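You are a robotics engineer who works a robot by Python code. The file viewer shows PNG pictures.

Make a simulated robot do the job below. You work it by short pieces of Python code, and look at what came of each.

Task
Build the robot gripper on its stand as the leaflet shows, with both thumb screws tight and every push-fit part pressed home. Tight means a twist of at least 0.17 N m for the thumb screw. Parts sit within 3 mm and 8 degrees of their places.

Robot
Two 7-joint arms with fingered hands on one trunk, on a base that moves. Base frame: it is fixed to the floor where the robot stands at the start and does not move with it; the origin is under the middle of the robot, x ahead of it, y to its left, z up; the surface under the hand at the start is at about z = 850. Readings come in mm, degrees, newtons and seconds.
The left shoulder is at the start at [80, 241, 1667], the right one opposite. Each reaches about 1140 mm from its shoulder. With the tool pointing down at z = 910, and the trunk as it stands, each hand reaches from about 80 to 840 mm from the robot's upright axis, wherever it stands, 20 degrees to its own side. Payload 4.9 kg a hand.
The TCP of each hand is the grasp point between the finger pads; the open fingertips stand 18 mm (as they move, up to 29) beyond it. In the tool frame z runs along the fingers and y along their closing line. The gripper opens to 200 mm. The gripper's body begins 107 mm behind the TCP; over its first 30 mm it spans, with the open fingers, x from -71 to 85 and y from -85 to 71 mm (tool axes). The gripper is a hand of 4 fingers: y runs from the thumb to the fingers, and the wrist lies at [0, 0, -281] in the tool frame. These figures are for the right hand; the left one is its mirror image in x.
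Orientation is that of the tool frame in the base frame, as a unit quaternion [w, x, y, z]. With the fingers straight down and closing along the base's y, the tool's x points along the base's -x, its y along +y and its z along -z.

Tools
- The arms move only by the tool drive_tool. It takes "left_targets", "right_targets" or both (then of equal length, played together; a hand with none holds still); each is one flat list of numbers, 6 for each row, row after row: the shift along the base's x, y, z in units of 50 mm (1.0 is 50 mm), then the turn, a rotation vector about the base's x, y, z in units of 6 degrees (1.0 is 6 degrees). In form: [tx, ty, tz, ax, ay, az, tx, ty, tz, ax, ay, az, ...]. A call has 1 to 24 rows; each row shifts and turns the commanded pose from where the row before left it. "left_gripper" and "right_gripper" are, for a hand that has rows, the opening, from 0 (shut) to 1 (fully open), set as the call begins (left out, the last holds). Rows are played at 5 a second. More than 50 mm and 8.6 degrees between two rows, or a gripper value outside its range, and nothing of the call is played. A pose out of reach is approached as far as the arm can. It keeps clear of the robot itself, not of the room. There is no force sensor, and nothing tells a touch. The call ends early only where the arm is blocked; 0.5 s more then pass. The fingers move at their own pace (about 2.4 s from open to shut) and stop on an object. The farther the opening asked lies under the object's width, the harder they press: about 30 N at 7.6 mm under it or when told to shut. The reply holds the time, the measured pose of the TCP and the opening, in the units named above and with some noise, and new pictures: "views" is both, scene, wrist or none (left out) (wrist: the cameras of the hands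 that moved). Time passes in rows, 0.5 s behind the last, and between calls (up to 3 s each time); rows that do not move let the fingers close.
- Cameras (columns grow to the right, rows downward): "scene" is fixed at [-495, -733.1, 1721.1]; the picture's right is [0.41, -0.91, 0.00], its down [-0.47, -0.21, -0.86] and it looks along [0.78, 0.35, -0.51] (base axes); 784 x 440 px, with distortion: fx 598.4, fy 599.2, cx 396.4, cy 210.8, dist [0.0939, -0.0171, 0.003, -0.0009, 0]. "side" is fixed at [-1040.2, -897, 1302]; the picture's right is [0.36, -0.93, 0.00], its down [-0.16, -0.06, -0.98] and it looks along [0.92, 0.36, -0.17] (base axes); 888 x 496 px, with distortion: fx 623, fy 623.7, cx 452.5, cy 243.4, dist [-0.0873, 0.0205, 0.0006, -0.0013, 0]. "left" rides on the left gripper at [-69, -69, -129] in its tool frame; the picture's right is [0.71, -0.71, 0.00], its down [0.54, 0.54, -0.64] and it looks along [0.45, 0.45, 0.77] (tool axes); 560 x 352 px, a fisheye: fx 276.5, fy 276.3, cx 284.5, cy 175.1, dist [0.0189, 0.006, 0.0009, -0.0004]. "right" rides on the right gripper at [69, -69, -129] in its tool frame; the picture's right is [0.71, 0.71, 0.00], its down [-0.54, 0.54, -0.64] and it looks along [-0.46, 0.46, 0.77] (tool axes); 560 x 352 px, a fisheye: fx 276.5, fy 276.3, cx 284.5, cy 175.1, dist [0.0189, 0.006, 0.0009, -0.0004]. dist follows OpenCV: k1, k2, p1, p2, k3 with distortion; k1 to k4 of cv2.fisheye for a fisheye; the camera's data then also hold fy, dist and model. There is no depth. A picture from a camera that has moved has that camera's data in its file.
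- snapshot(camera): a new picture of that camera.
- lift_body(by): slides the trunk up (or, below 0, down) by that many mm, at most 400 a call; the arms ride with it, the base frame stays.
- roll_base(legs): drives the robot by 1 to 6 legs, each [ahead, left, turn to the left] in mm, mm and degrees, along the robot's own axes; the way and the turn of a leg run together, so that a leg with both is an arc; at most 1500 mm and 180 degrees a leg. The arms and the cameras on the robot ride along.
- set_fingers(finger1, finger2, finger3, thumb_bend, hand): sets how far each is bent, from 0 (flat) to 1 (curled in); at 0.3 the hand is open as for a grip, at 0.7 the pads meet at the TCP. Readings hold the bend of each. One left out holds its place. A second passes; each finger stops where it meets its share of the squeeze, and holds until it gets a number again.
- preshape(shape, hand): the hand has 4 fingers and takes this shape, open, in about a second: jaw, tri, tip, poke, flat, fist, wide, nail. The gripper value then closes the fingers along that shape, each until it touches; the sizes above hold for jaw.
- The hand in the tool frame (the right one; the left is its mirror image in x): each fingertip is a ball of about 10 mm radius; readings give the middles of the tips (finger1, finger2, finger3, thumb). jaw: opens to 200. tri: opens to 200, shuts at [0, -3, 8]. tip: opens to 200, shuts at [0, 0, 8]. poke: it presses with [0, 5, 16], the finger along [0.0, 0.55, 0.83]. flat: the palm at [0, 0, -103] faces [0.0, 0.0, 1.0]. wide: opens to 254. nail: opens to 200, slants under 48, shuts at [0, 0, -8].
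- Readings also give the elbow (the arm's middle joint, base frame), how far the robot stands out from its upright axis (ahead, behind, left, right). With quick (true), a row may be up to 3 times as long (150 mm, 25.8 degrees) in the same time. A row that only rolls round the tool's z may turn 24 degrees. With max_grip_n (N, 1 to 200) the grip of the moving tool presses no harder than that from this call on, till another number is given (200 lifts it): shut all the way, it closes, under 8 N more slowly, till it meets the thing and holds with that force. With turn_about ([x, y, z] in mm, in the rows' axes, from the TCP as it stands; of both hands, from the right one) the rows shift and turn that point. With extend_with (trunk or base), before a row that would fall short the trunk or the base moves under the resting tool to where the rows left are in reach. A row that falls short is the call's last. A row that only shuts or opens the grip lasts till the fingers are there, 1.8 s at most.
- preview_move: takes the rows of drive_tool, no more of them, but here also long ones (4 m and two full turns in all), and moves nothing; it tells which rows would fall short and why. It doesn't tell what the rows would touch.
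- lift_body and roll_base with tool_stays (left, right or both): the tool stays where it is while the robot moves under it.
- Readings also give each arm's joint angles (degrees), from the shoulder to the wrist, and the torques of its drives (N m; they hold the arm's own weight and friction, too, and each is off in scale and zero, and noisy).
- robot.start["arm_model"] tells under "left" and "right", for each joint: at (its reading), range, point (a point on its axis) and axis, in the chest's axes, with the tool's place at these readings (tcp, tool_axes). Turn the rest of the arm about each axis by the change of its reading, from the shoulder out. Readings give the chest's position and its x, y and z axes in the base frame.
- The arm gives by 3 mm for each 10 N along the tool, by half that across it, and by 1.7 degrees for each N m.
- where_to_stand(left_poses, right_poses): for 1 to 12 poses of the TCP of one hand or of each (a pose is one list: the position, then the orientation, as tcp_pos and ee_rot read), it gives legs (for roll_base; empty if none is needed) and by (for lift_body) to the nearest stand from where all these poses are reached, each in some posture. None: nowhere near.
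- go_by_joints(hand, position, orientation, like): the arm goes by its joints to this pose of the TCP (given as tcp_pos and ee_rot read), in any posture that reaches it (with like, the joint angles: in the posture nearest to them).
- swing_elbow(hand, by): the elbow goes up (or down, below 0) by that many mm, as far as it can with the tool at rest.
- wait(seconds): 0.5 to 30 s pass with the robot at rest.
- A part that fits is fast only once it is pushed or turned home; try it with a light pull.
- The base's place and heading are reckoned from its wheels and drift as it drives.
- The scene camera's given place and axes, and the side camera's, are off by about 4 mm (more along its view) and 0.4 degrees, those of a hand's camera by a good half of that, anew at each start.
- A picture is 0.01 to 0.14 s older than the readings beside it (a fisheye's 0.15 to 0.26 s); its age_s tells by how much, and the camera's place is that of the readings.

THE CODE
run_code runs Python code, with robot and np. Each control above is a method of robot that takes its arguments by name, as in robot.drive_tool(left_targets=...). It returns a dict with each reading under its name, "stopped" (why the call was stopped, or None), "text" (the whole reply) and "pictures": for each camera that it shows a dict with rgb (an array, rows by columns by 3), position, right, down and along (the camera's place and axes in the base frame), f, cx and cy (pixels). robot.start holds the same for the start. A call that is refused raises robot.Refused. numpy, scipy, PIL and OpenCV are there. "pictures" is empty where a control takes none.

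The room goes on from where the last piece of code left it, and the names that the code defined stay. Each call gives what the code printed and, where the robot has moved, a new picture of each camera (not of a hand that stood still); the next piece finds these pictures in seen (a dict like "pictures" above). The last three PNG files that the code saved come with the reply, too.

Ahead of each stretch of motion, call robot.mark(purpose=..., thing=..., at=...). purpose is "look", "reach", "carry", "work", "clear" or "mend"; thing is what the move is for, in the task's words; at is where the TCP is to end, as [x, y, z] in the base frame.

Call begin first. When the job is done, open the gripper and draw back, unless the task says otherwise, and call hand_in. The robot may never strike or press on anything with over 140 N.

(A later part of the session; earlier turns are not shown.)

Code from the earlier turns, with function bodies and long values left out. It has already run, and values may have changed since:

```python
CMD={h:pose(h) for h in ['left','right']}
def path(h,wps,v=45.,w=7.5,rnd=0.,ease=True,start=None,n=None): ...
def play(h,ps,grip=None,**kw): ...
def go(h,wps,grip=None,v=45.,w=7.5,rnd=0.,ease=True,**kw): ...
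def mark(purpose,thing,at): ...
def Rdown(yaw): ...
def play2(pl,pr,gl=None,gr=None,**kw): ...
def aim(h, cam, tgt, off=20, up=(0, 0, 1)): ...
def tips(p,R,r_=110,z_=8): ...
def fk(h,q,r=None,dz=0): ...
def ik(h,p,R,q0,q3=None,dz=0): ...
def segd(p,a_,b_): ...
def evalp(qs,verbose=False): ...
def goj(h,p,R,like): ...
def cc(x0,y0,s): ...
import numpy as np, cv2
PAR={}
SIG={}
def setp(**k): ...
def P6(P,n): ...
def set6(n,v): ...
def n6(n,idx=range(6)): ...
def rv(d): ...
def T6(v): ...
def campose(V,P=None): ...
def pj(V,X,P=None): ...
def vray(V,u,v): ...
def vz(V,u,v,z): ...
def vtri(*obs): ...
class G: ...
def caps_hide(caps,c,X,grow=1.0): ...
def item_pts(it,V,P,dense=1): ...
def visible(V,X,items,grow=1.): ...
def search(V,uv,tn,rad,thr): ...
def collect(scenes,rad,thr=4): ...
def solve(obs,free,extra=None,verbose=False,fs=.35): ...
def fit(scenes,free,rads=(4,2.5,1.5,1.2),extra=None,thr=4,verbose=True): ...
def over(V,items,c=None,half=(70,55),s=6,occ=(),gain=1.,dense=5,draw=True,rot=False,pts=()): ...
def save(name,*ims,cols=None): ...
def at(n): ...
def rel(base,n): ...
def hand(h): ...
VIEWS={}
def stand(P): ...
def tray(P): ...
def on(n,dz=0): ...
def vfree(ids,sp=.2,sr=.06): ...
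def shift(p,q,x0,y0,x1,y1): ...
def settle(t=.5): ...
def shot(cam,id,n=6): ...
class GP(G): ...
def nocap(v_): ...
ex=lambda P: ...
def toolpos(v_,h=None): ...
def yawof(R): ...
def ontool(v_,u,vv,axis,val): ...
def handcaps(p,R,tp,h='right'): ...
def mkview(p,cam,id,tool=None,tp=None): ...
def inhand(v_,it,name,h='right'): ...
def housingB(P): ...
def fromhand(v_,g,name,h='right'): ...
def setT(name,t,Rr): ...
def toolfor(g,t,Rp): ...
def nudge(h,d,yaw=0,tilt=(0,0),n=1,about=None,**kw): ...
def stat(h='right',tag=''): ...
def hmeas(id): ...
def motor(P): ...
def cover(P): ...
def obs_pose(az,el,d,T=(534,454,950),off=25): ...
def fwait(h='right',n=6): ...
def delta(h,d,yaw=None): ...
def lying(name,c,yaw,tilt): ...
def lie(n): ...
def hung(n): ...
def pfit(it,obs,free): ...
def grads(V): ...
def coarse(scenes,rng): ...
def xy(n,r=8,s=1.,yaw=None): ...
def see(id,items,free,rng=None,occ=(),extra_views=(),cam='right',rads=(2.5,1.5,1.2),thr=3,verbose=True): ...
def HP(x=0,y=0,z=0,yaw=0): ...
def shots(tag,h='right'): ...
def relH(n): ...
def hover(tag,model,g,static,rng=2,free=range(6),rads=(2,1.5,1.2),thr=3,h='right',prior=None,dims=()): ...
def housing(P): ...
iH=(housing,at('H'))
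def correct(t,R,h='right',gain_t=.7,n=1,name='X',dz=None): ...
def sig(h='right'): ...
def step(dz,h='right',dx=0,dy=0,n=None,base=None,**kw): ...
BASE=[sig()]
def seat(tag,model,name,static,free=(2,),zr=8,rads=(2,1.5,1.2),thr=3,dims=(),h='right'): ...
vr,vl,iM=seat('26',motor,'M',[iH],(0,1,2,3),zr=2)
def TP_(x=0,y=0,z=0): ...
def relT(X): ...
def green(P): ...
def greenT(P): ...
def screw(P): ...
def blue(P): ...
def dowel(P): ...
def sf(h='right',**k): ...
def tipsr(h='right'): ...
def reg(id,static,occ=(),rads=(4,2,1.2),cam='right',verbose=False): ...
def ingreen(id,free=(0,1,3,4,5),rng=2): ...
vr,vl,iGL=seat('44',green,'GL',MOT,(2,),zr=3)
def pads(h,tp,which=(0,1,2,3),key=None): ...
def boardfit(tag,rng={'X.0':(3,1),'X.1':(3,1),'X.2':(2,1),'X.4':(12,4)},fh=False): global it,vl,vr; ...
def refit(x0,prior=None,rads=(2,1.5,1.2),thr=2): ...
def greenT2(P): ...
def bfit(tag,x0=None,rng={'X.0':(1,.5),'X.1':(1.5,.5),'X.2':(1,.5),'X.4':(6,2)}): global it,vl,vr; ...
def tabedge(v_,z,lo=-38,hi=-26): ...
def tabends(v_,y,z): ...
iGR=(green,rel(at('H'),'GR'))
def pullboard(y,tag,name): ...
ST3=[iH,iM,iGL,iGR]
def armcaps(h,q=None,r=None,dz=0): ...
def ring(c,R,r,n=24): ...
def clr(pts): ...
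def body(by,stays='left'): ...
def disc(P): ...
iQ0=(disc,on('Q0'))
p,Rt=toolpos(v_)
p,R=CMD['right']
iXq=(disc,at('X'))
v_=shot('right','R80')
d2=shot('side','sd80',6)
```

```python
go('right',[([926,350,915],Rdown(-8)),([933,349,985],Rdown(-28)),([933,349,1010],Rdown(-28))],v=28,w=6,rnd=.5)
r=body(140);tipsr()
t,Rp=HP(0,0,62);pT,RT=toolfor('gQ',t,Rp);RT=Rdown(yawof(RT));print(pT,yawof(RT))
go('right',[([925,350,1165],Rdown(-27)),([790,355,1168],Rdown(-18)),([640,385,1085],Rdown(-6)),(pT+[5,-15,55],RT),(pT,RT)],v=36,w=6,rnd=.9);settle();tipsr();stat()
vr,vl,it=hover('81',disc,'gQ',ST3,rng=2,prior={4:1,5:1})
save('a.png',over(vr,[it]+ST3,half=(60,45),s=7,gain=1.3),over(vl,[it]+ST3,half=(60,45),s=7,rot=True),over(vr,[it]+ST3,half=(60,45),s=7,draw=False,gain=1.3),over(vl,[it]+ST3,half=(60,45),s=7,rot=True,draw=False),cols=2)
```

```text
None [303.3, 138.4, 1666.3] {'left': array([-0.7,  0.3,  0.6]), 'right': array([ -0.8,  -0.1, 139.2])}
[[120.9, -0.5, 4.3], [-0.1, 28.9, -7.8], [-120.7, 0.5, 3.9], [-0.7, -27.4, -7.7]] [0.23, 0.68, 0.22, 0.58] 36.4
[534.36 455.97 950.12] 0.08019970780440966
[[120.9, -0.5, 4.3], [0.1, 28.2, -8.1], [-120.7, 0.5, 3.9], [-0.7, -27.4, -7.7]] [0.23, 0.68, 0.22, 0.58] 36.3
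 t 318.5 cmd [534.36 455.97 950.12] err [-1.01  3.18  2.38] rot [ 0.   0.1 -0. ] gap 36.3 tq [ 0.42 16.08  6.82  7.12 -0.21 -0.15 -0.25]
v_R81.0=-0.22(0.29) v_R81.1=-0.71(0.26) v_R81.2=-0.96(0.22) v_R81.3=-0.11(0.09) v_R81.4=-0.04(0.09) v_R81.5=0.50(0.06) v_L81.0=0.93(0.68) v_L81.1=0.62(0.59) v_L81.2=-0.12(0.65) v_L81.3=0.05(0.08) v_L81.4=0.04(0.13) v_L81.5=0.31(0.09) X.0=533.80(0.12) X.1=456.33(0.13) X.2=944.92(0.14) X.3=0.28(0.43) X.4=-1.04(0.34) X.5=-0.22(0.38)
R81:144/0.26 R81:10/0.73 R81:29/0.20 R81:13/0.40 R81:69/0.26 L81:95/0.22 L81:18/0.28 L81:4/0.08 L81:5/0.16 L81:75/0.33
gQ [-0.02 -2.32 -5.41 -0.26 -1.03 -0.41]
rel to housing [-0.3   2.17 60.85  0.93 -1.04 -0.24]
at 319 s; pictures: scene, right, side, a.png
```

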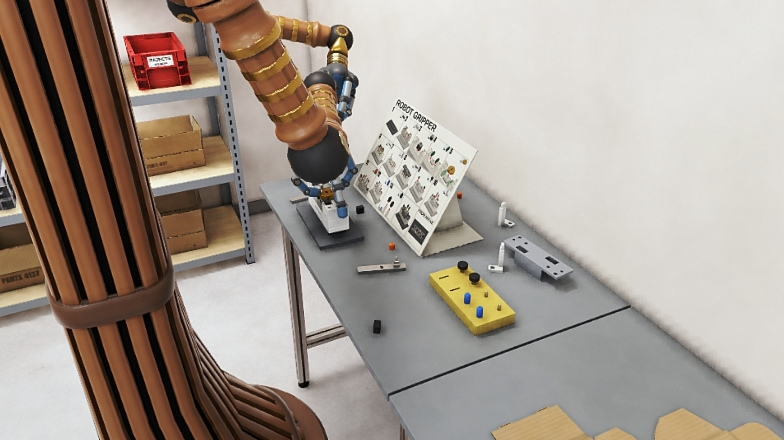

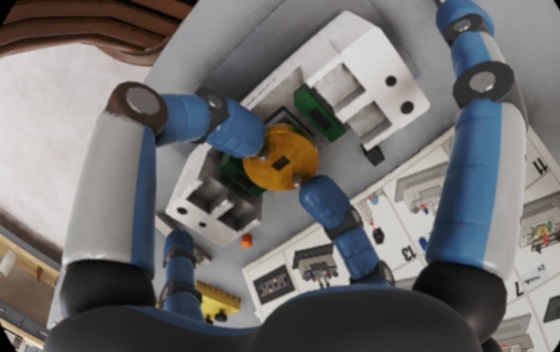

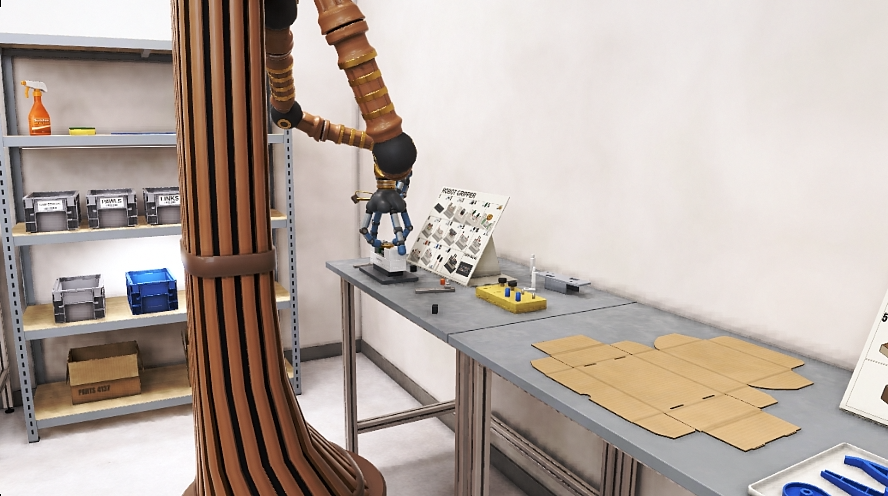

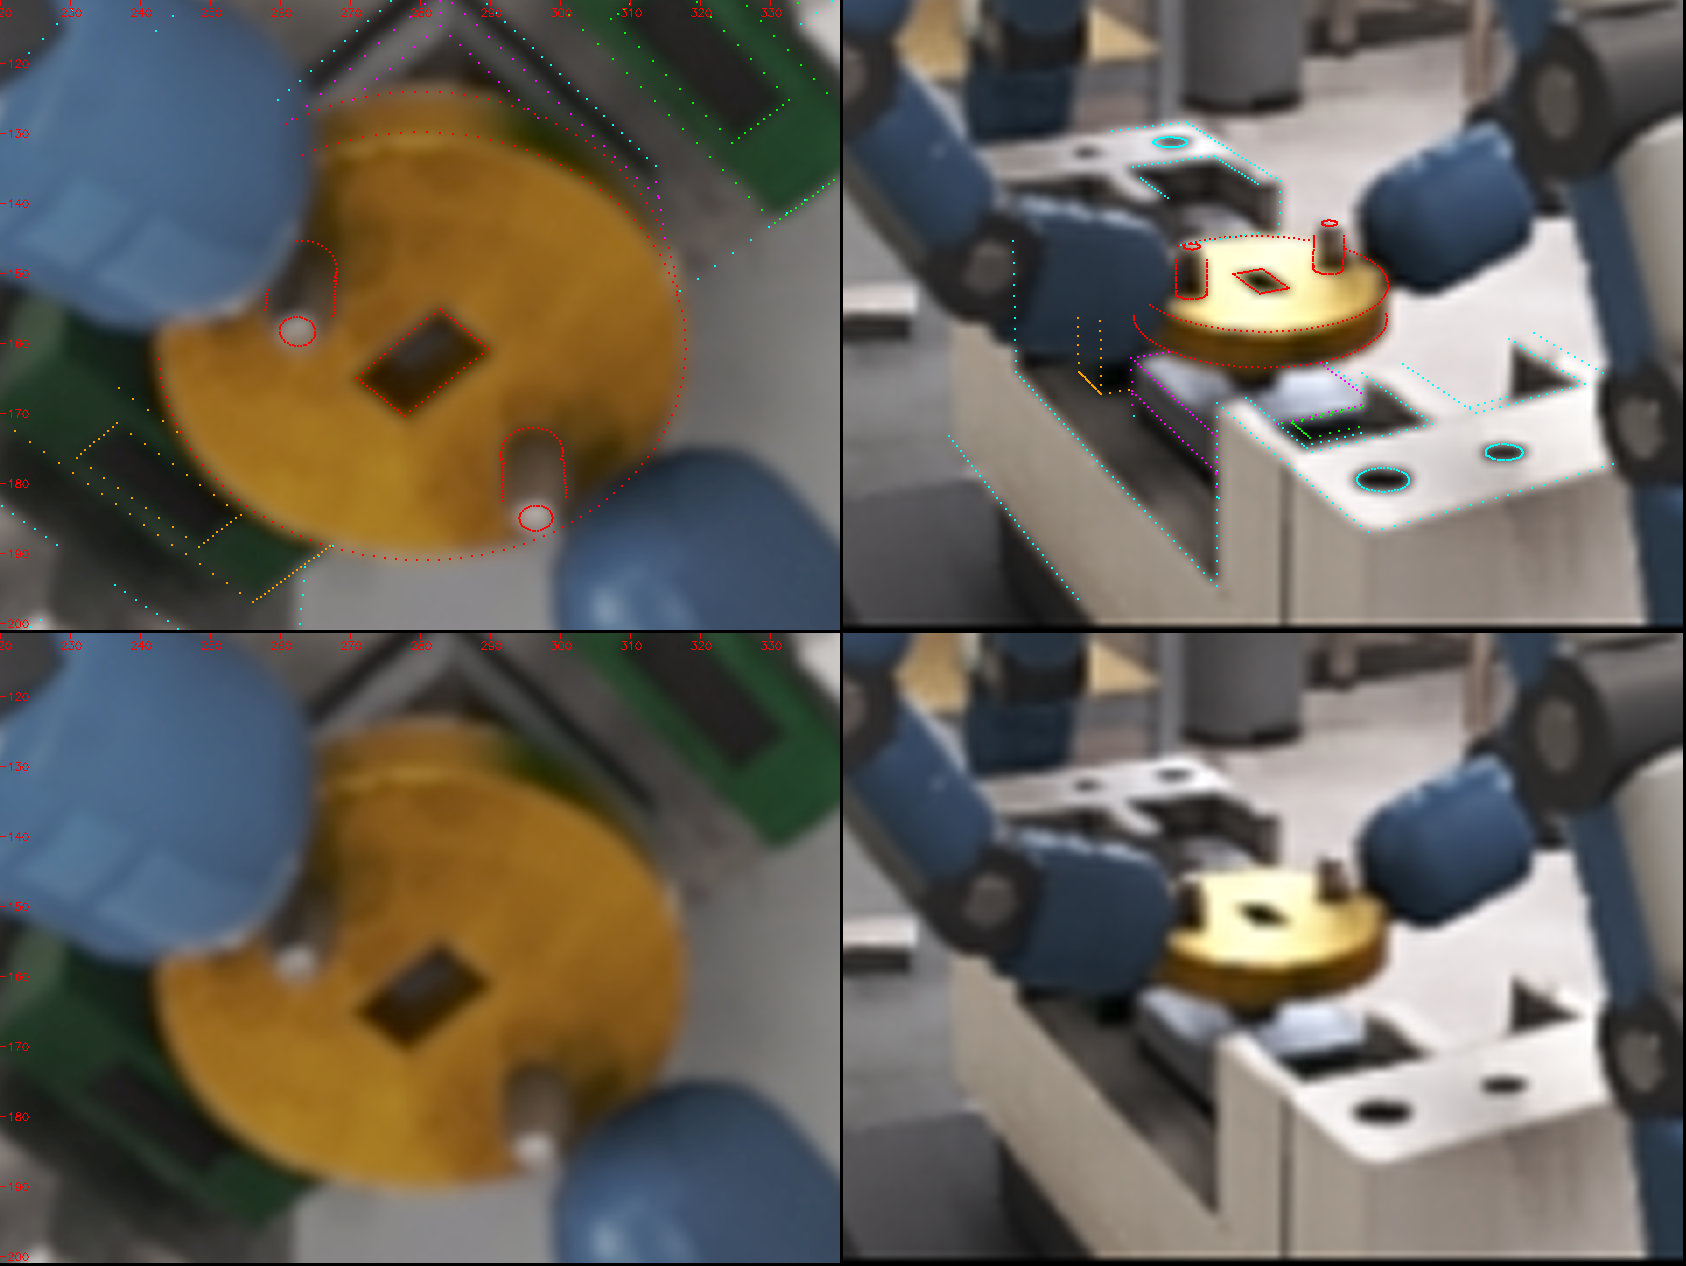

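```python
def shaft(P):
    g=G();g.block(-P['msx'],P['msx'],-P['msy'],P['msy'],-P['msh'],0,3,2,False,.25);return g
set6('SH',[.48,-.27,53.5,0,0,0]);iSH=(shaft,rel(at('H'),'SH'))
ks=['R45','R44','R53','R55','R57','R64','R66','R67','R68','L45','L55','L64','L67']
for k in ks: fit([(VIEWS[k],[iH],[iM,iGL,iGR])],vfree([k],1.5,.15),rads=(1.5,1.2),verbose=False)
sc=[(VIEWS[k],[iSH],[iH,iGL]) for k in ks]
fit(sc,n6('SH',(0,1,2,3))+['msx','msy'],rads=(1.5,1.2,1.2),thr=3)
fit([(VIEWS[k],[iM],[iH,iGL,iGR]) for k in ks],n6('M',(0,1,2,3))+['mw','ml'],rads=(1.5,1.2,1.2),thr=3)
save('a.png',*[over(VIEWS[k],[iSH],half=(18,18),s=11,gain=1.3,rot=k[0]=='L') for k in ks[:8]+ks[8:12]],cols=4)
```

```text
SH.0=0.52(0.06) SH.1=0.35(0.05) SH.2=54.24(0.10) SH.3=-1.57(0.83) msx=2.95(0.05) msy=5.04(0.05)
R45:20/0.36 R53:18/0.23 R55:17/0.13 R57:17/0.24 R64:17/0.45 R66:18/0.41 R67:18/0.29 R68:17/0.39 L45:16/0.26 L55:16/0.12 L64:16/0.18 L67:18/0.38
M.0=0.45(0.04) M.1=0.15(0.04) M.2=12.99(0.07) M.3=-0.02(0.18) mw=14.97(0.04) ml=17.66(0.04)
R45:34/0.27 R44:6/0.09 R53:37/0.22 R55:37/0.29 R57:37/0.26 R64:35/0.26 R66:34/0.31 R67:36/0.30 R68:32/0.14 L45:31/0.34 L55:32/0.36 L64:32/0.26 L67:32/0.27
at 319 s; pictures: a.png
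```

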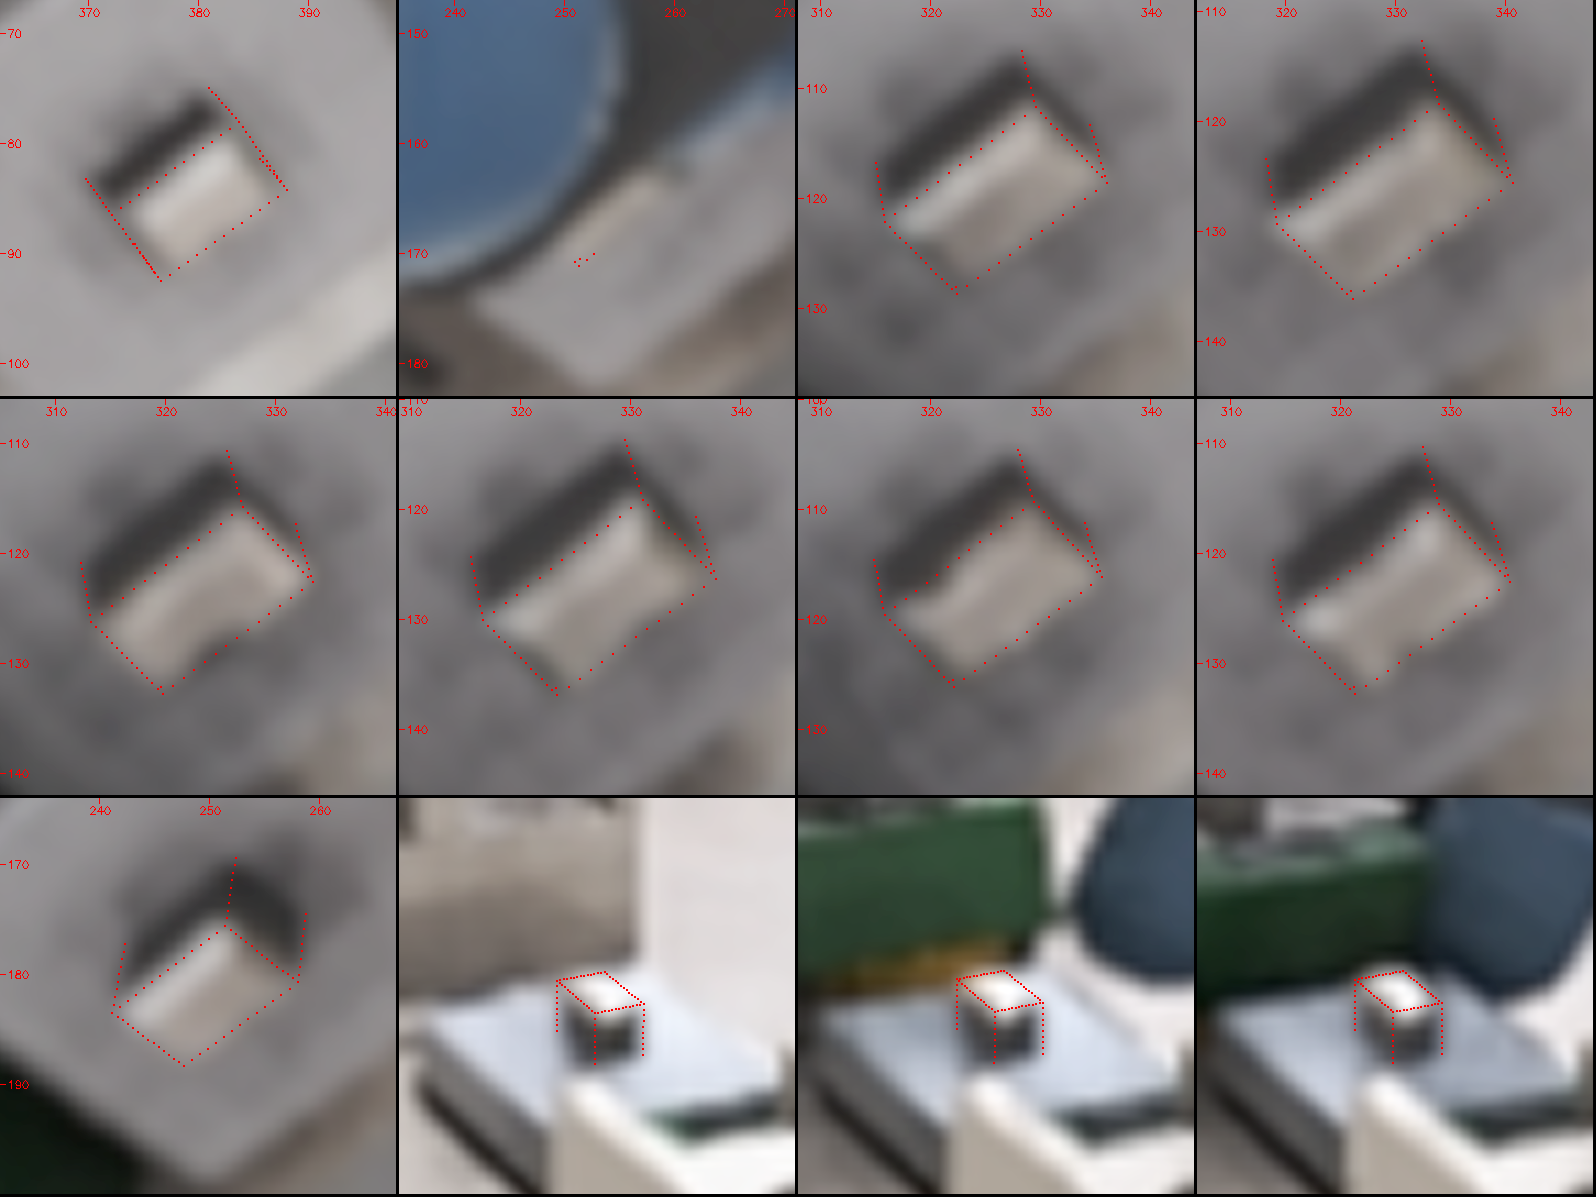

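```python
hover_=hover
def rehover(model,g,static,prior=None,h='right',rads=(1.5,1.2,1.2),thr=3,dims=()):
    it=(model,at('X'));vf=vfree([vr['id'],vl['id']],1.5,.3)
    for i,s in (prior or {}).items(): SIG['X.%d'%i]=(PAR['X.%d'%i],s)
    fit([(vr,static+[it]),(vl,static+[it])],vf+n6('X')+list(dims),rads=rads,thr=thr,verbose=False)
    for n in n6('X'): SIG.pop(n,None)
    inhand(vr if h=='right' else vl,it,g,h);print('rel',relH('X'),{d:round(PAR[d],2) for d in dims})
rehover(disc,'gQ',ST3,dims=['qt','qr','qh'])
t,R=HP(.5,.2,56.4);wp=correct(t,R,gain_t=.5)
play('right',path('right',[wp],n=2,ease=False));settle();stat()
def hov(tag,model,g,static,rng=1.5,prior={4:1,5:1},h='right',half=(60,45),s=7,gain=1.3,c=None,thr=3,dims=(),free=range(6)):
    global vr,vl,it
    vr,vl=shots(tag,h);it=(model,at('X'));own=vr if h=='right' else vl
    if h=='right' and LASTR[0]: set6('v_'+vr['id'],P6(PAR,'v_'+LASTR[0])*[0,0,0,0,0,1])
    LASTR[0]=vr['id'];vf=vfree([vr['id'],vl['id']],1.5,.3);fromhand(own,g,'X',h)
    fit([(vr,static,[it]),(vl,static,[it])],vf,rads=(3.5,2,1.3),verbose=False);fromhand(own,g,'X',h)
    if rng: coarse([(vr,[it],static),(vl,[it],static)],xy('X',rng,.5) if np.isscalar(rng) else rng)
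    for i,s_ in (prior or {}).items(): SIG['X.%d'%i]=(PAR['X.%d'%i],s_)
    fit([(vr,static+[it]),(vl,static+[it])],vf+n6('X',free)+list(dims),rads=(2,1.5,1.2),thr=thr,verbose=False)
    for n in n6('X'): SIG.pop(n,None)
    inhand(own,it,g,h);p,Rt=toolpos(own);print('rel',relH('X'),'tool-cmd',p-CMD[h][0],{d:round(PAR[d],2) for d in dims})
    k=dict(half=half,s=s,c=c)
    save('a.png',over(vr,[it]+static,gain=gain,**k),over(vl,[it]+static,rot=True,**k),over(vr,[it]+static,draw=False,gain=gain,**k),over(vl,[it]+static,rot=True,draw=False,**k),cols=2)
LASTR=['R81'];hov('82',disc,'gQ',ST3)
```

```text
gQ [ 0.1  -2.45 -6.56 -0.3  -0.83 -0.16]
rel [-0.25  2.07 59.85  1.03 -0.72 -0.1 ] {'qt': 7.67, 'qr': 22.01, 'qh': 8.37}
corr [ 0.73 -1.88 -3.45] [ 0.72  0.08 -1.03]
 t 319.7 cmd [535.09 454.04 946.67] err [-2.35  3.81  1.93] rot [-0.   0.2 -0. ] gap 36.3 tq [ 1.22 15.2   6.59  7.6  -0.32 -0.21 -0.31]
gQ [ 0.04 -2.43 -6.53 -0.44 -0.77 -0.11]
rel [-0.01  0.68 55.99  0.02 -0.31 -0.11] tool-cmd [-1.04  3.17 -0.06] {}
at 320 s; pictures: scene, right, side, a.png
```

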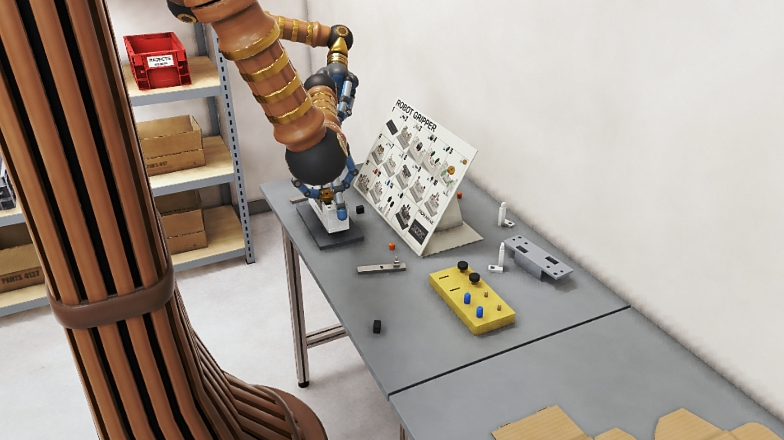

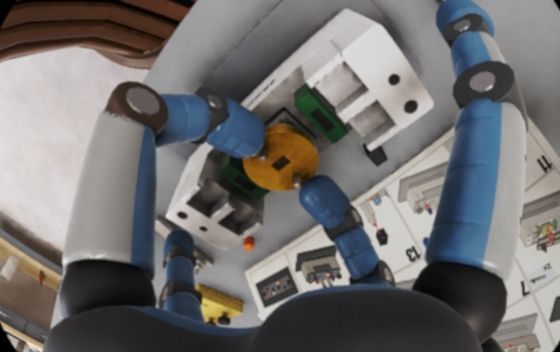

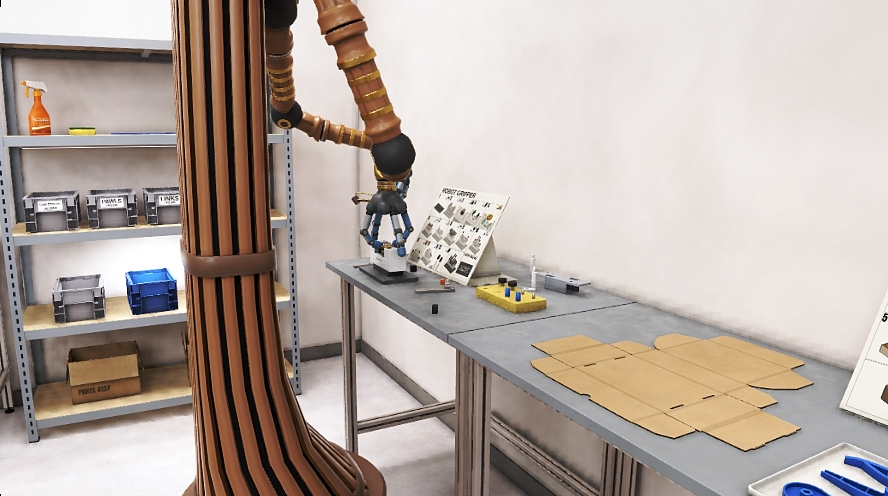

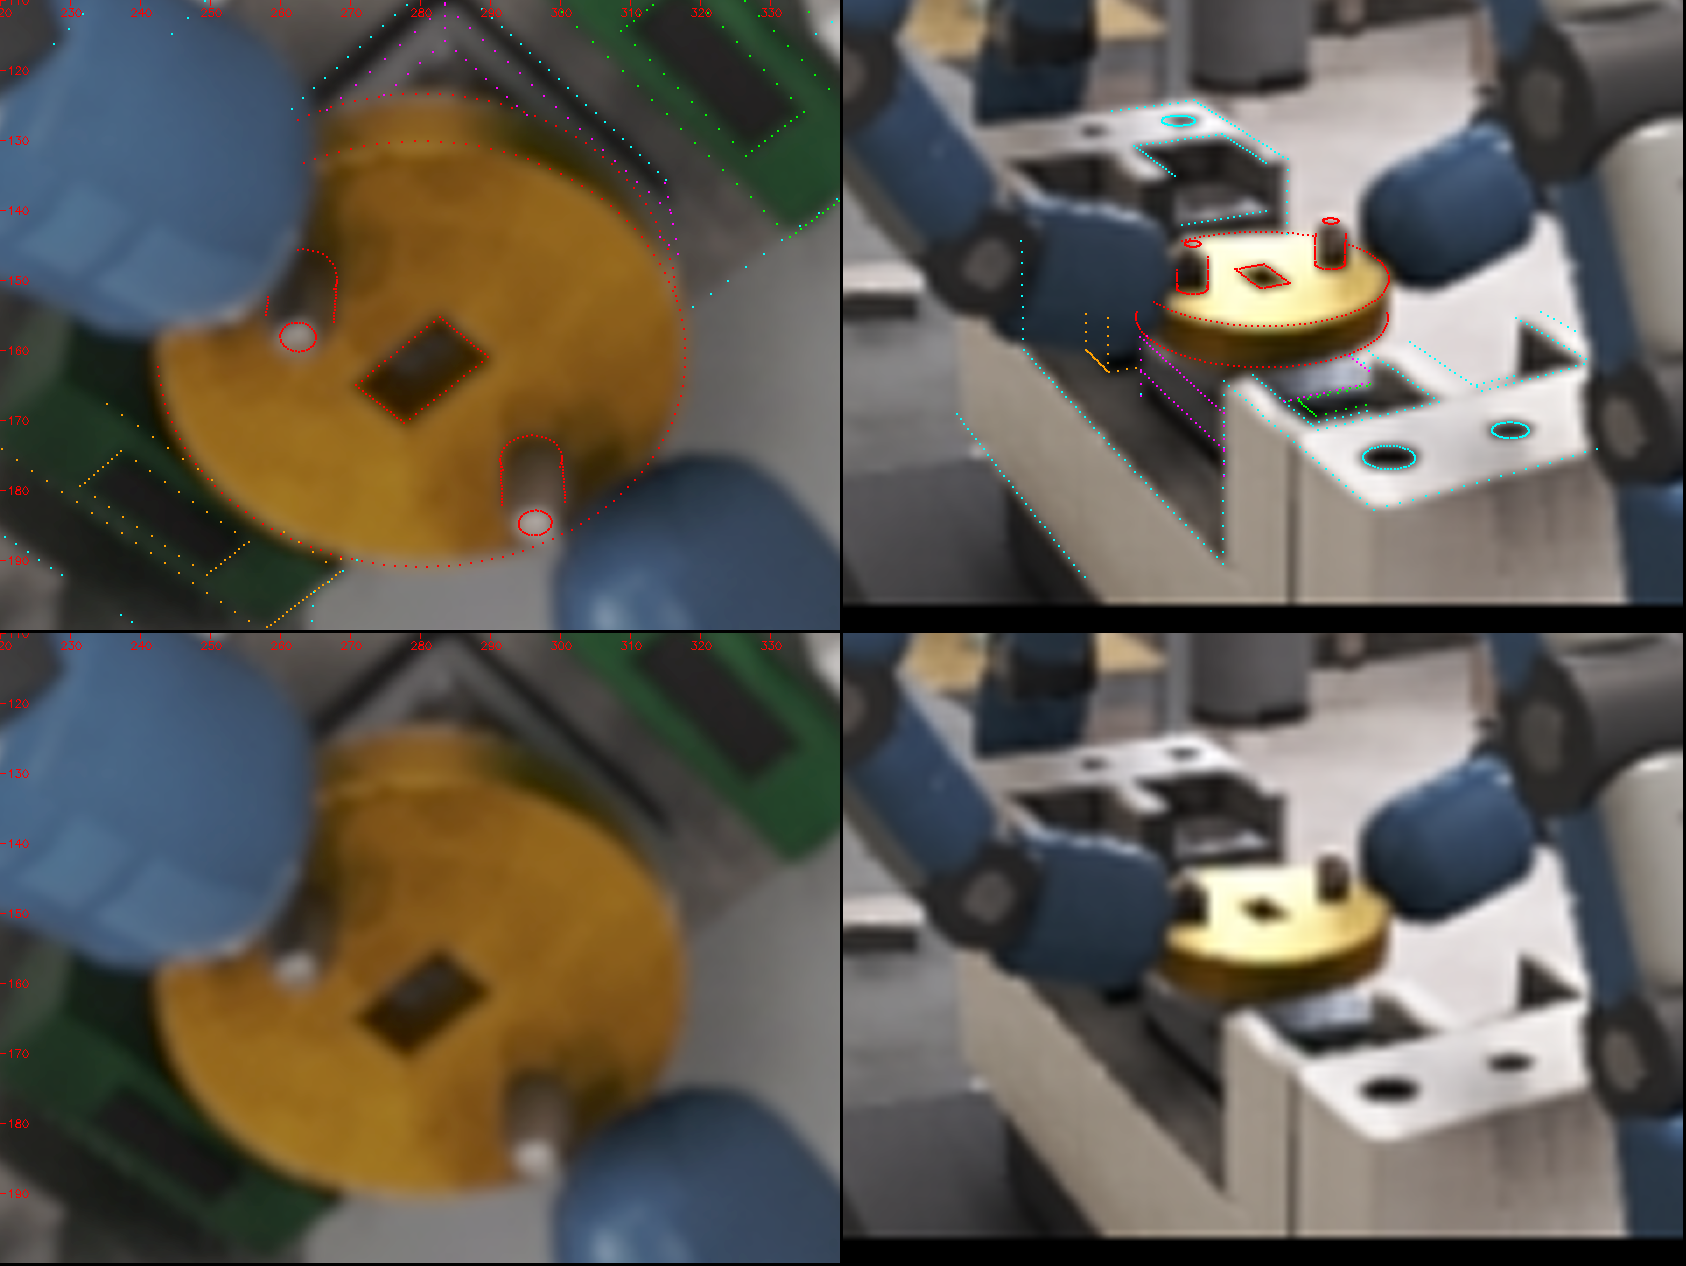

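```python
BASE[0]=sig();step(-1.,dx=.6,dy=-.6,n=1);step(-4,n=2);settle();tipsr()
hov('83',disc,'gQ',ST3,rng={**xy('X',1.5,.5),'X.2':(3,1)},prior={4:4,5:4})
```

```text
cmdz 945.7 z 947.5 yield -0.1 F 0.6 gap 36.3 xyerr [-1.78  2.39] tips [ 0.1 28.2 -8.1] [ -0.7 -27.4  -7.7]
cmdz 941.7 z 942.6 yield -1.0 F 1.3 gap 36.3 xyerr [-2.39  3.58] tips [ 0.1 28.2 -8.1] [ -0.7 -27.4  -7.7]
[[120.9, -0.5, 4.3], [0.1, 28.2, -8.1], [-120.7, 0.5, 3.9], [-0.7, -27.4, -7.7]] [0.23, 0.68, 0.22, 0.58] 36.3
gQ [ 0.29 -2.56 -6.85 -0.43 -0.62 -0.33]
rel [ 0.45 -0.3  49.68  0.07 -0.06 -0.42] tool-cmd [-1.45  2.9  -1.05] {}
at 322 s; pictures: scene, right, side, a.png
```

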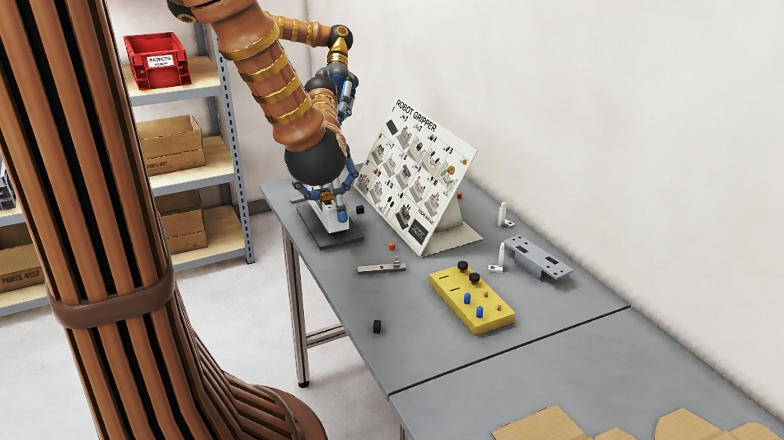

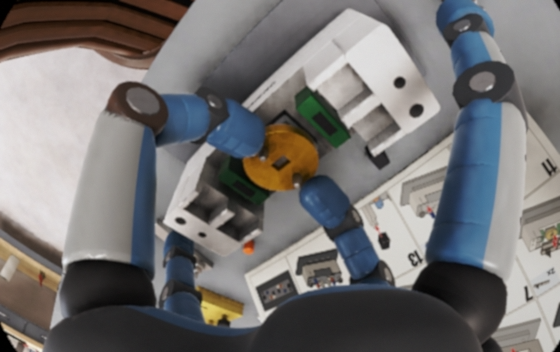

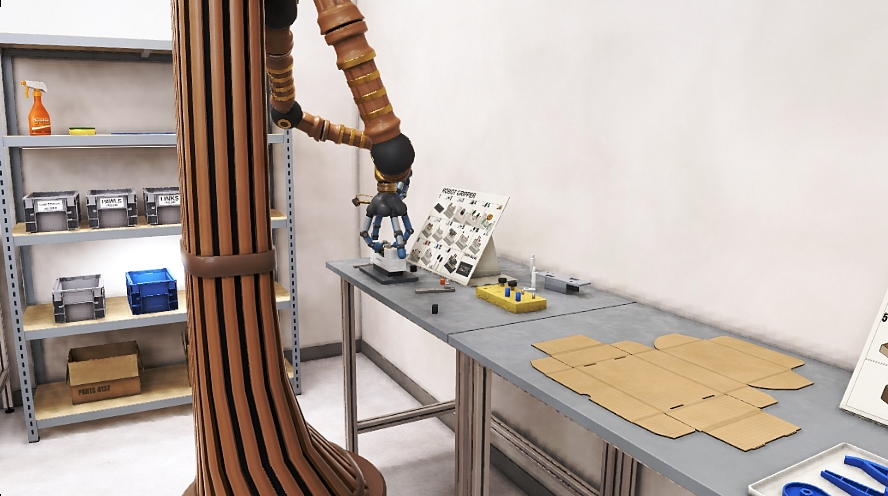

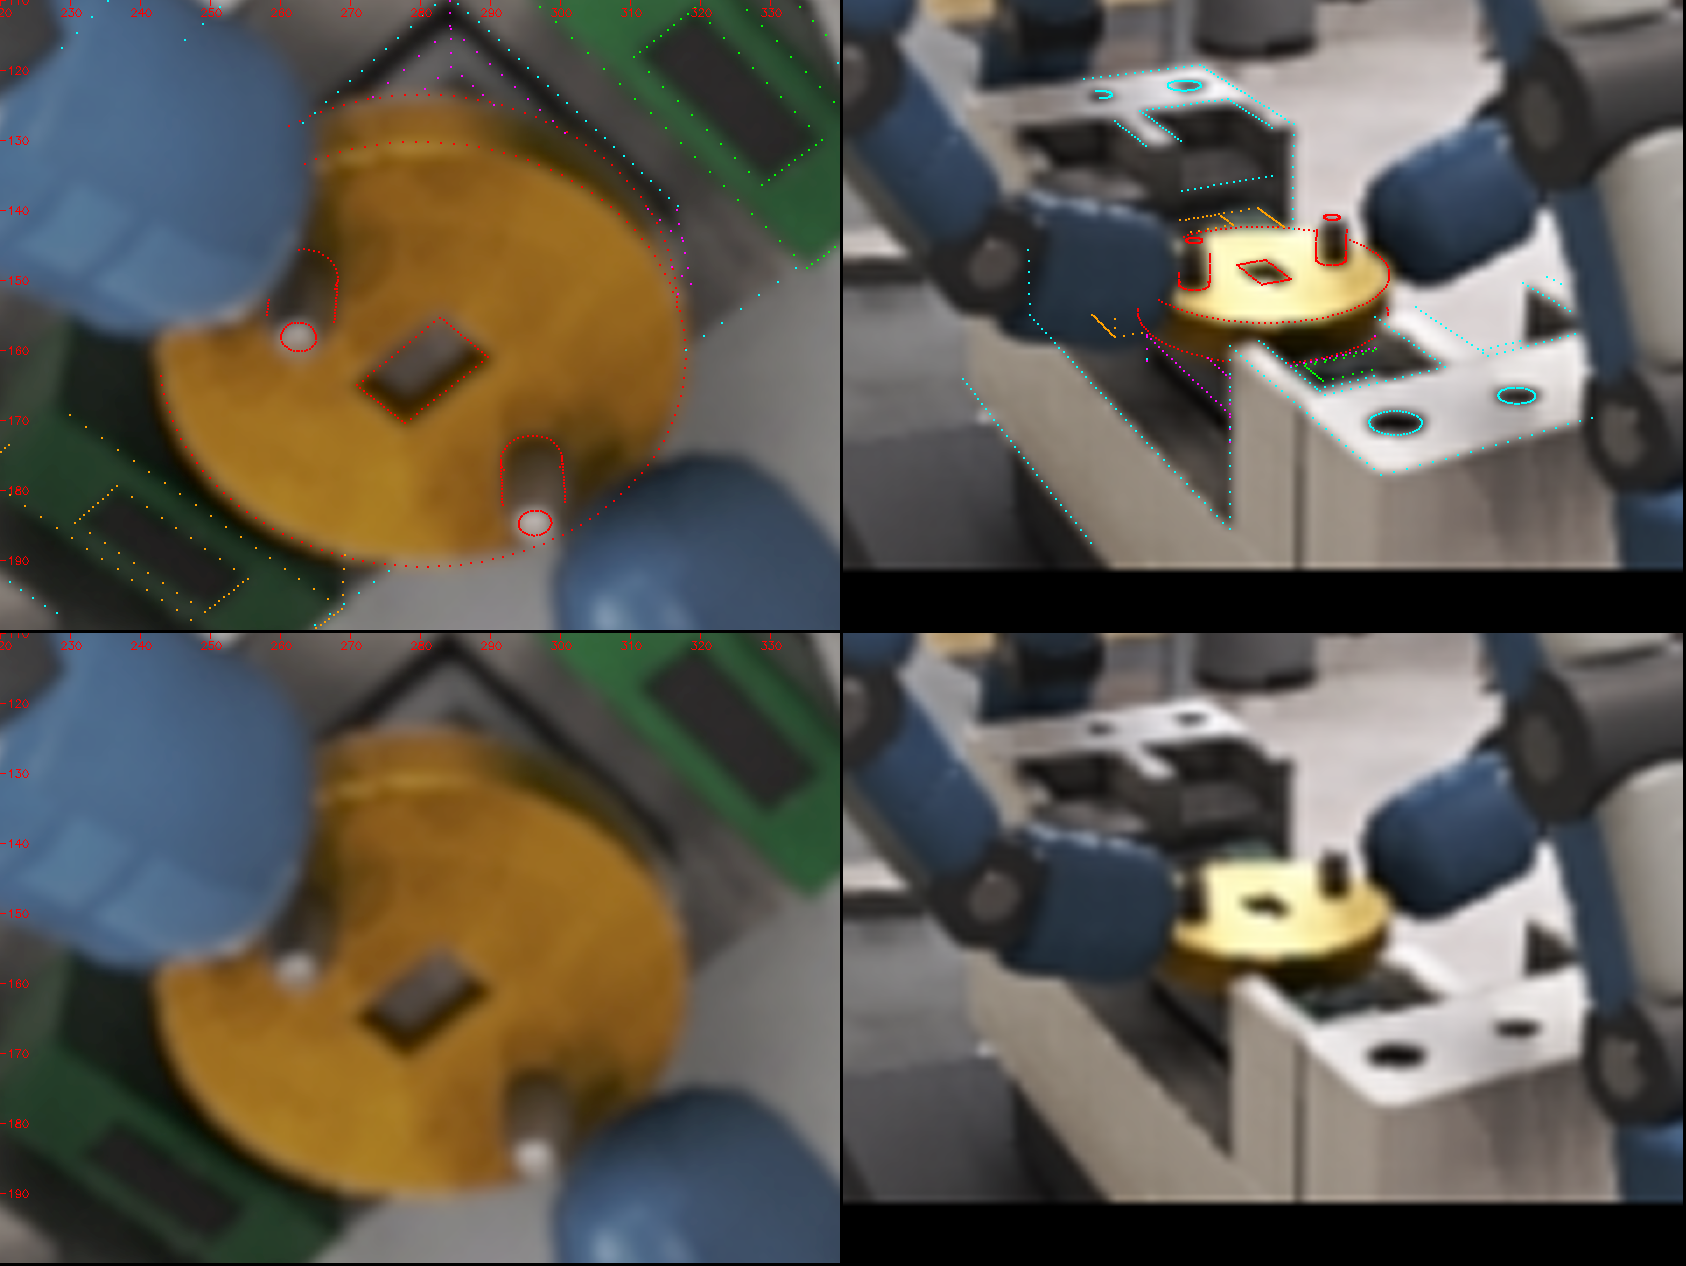

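```python
mark('work','crank disc',CMD['right'][0]+[0,0,-3])
for dz in(-3,-3,-3,-3):
    y_,F=step(dz,n=1)
    if F>14: break
settle();tipsr()
hov('84',disc,'gQ',ST3,rng={**xy('X',1.5,.5),'X.2':(5,.5)},prior={4:4,5:4})
```

```text
cmdz 938.7 z 939.5 yield -1.1 F 1.9 gap 36.4 xyerr [-2.6   3.53] tips [ 0.1 28.2 -8.1] [ -0.7 -27.4  -7.7]
cmdz 935.7 z 939.4 yield 1.8 F 5.4 gap 36.9 xyerr [-1.68  2.73] tips [ 0.1 28.2 -8.1] [ -0.7 -27.4  -7.7]
cmdz 932.7 z 937.2 yield 2.6 F 8.8 gap 38.5 xyerr [-1.58  3.86] tips [ 0.1 29.  -8.6] [ -0.7 -27.4  -7.7]
cmdz 929.7 z 937.0 yield 5.4 F 11.6 gap 39.8 xyerr [-1.67  3.66] tips [ 0.1 28.6 -9.7] [ -0.2 -28.2  -8.7]
[[120.9, -0.5, 4.3], [0.1, 28.6, -9.7], [-120.7, 0.5, 3.9], [-0.2, -28.2, -8.7]] [0.23, 0.68, 0.22, 0.57] 40.0
gQ [ 0.21 -3.   -3.45 -0.04 -1.21 -0.53]
rel [ 0.96 -0.59 47.37  0.46 -0.59 -0.62] tool-cmd [-0.86  3.07  5.26] {}
at 324 s; pictures: scene, right, side, a.png
```

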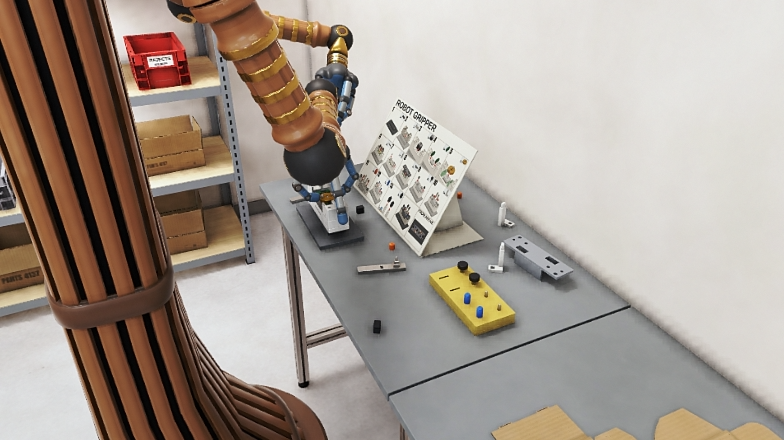

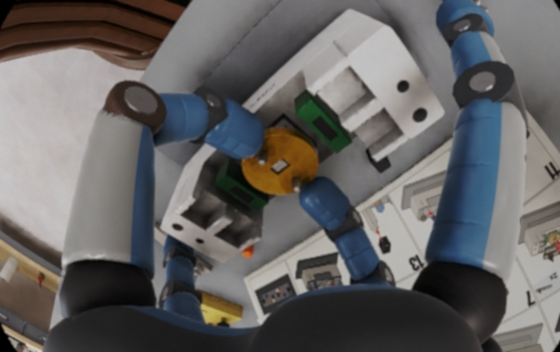

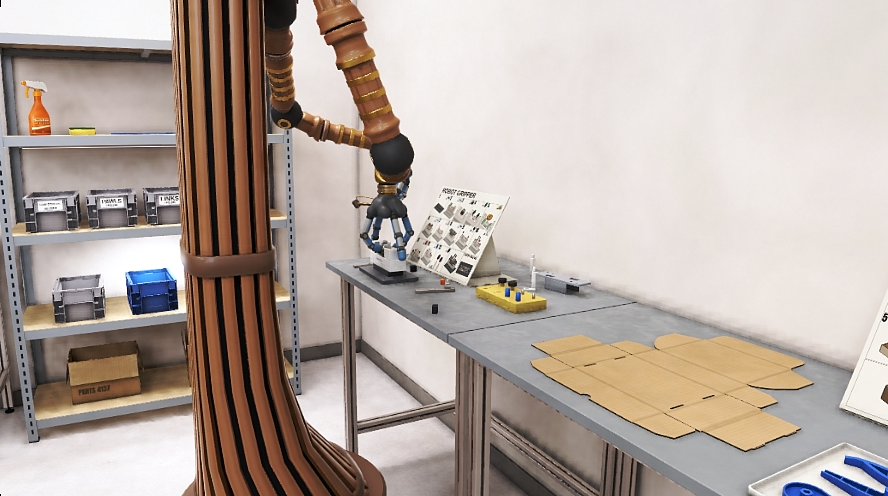

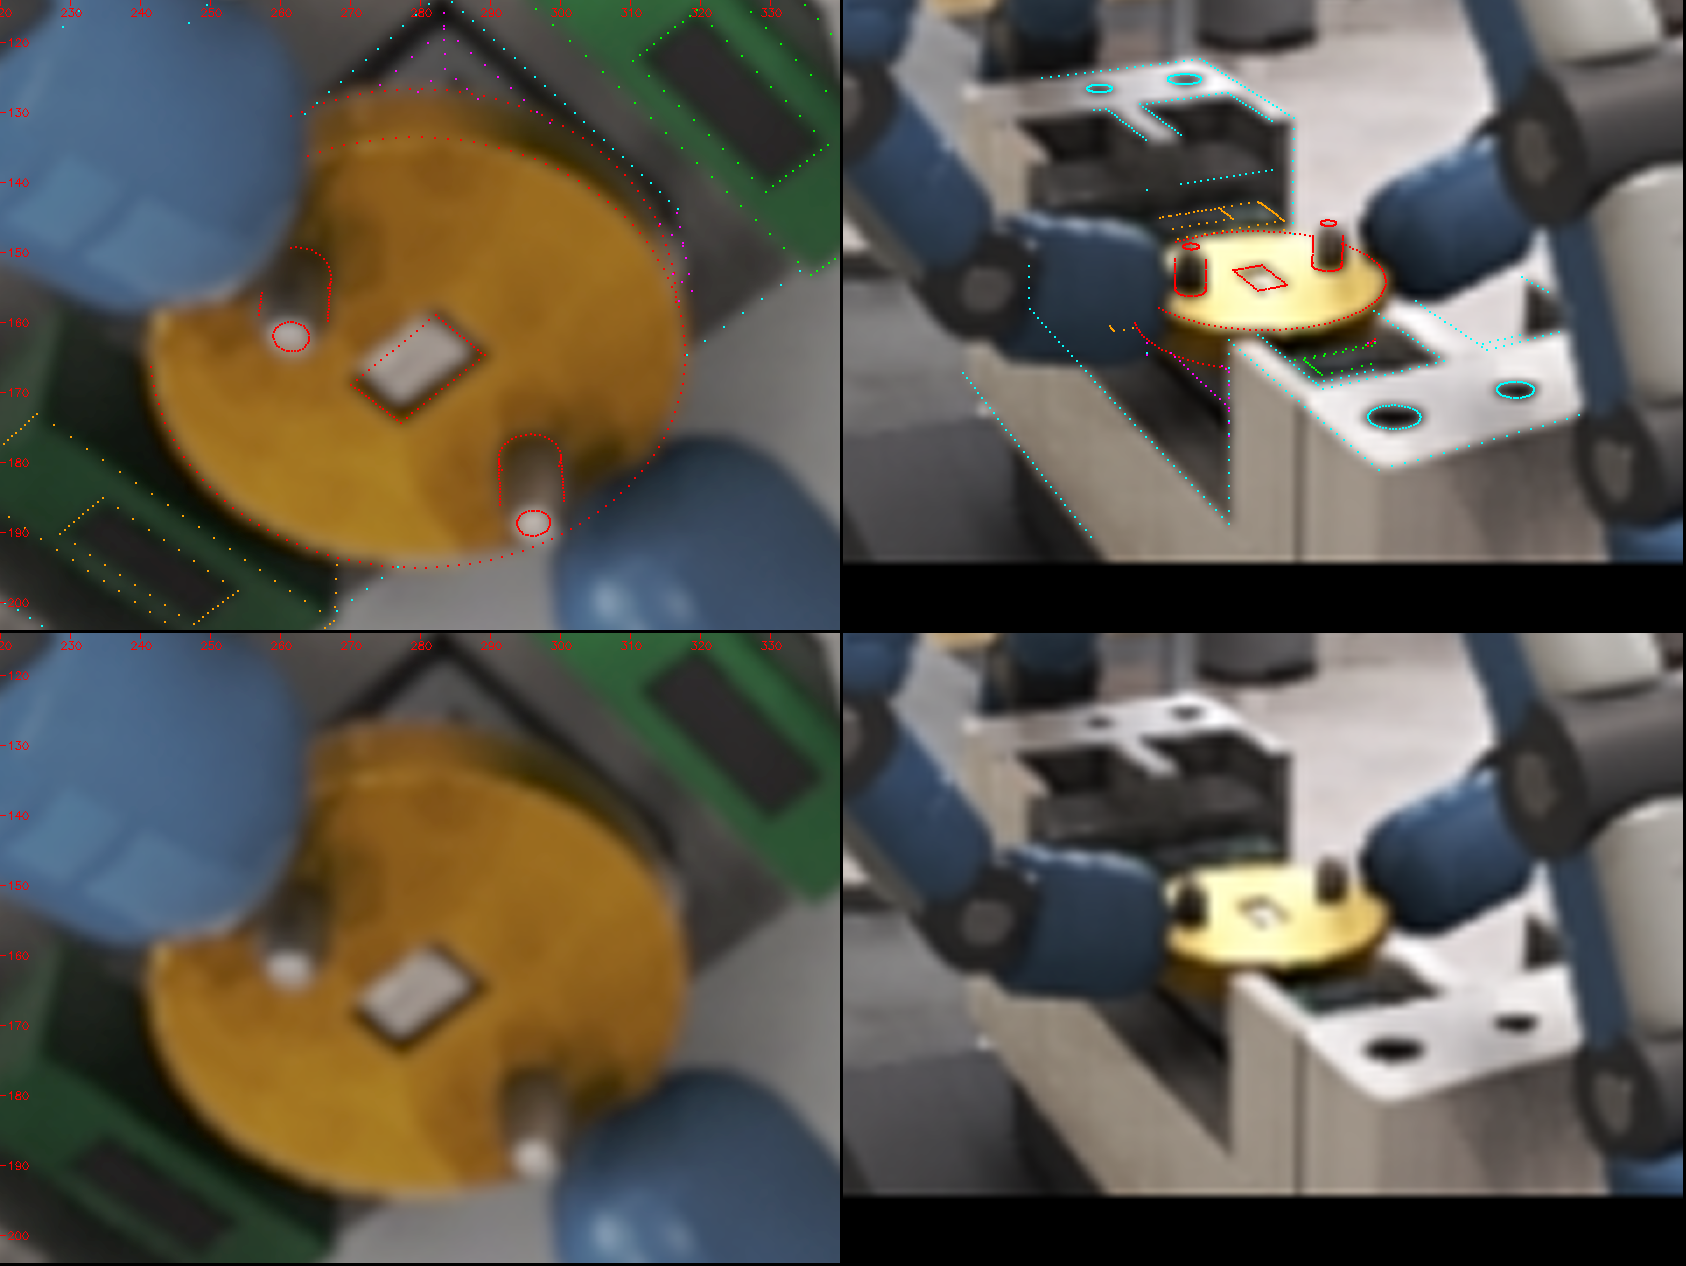

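```python
set6('Q',[.6,-.2,47.3,.3,0,0]);iQ=(disc,rel(at('H'),'Q'));ST4=ST3+[iQ]
def whosees(X,n=8,maxd=520):
    o=[]
    for k,v_ in VIEWS.items():
        if v_['cam'] not in('left','right'): continue
        p_,R_=campose(v_);X_=np.atleast_2d(np.array(X,float));c_=(X_-p_)@R_;uv=pj(v_,X_)
        if (c_[:,2]>0).all() and (uv[:,0]>8).all() and (uv[:,0]<552).all() and (uv[:,1]>5).all() and (uv[:,1]<(283 if v_['cam']=='right' else 340)).all() and not caps_hide(v_['caps'],p_,X_).any():
            hid=any(it_[0](PAR).hides((p_-it_[1](PAR,v_)[0])@it_[1](PAR,v_)[1],(X_-it_[1](PAR,v_)[0])@it_[1](PAR,v_)[1]).any() for it_ in[iH])
            if not hid: o.append((round(float(np.linalg.norm(X_.mean(0)-p_))),k))
    return sorted(o)
print(whosees([[520,200,860],[570,183,860],[620,165,870]]))
print(whosees([[475,615,860],[530,615,860],[590,615,870]]))
```

```text
[(244, 'R18'), (262, 'R17'), (288, 'R14'), (392, 'R45'), (610, 'L12'), (610, 'L21'), (610, 'L22'), (610, 'L23'), (610, 'L25'), (610, 'L36'), (610, 'L37'), (610, 'L38'), (610, 'L39'), (610, 'L40'), (610, 'L41'), (610, 'L44'), (610, 'L45'), (610, 'L51'), (610, 'L52'), (610, 'L53'), (610, 'L59'), (610, 'L60'), (610, 'L65'), (610, 'L66'), (611, 'L13'), (611, 'L26'), (611, 'L54'), (611, 'L56'), (611, 'L57'), (611, 'L58'), (611, 'L61'), (611, 'L62'), (611, 'L63'), (611, 'L64'), (611, 'L68'), (612, 'L67'), (612, 'L81'), (612, 'L82'), (612, 'L83'), (612, 'L84')]
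[]
at 324 s; pictures: none, as the robot has not moved
```

```python
Xb=np.array([572,182,860.])
save('a.png',*[over(VIEWS[k],[],c=Xb,half=(80,70),s=5,draw=False,gain=1.2) for k in['R18','R17','R14']],over(VIEWS['L84'],[],c=Xb,half=(40,35),s=10,draw=False,rot=True),cols=2)
print(whosees([[575,615,865]]),whosees([[480,615,860]]))
save('b.png',over(VIEWS['sc68'],[],c=Xb,half=(40,25),s=12,draw=False),over(VIEWS['sd68'],[],c=Xb,half=(40,25),s=12,draw=False),over(VIEWS['R68'],[],c=np.array([435,30]),half=(40,30),s=10,draw=False),cols=2)
```

```text
[(243, 'R68'), (249, 'R24'), (257, 'R43'), (258, 'R25'), (259, 'R44'), (277, 'R26')] [(245, 'R8'), (251, 'R7'), (306, 'R9'), (356, 'R6'), (494, 'R34'), (494, 'R35'), (500, 'R32'), (500, 'R33')]
at 324 s; pictures: a.png, b.png
```

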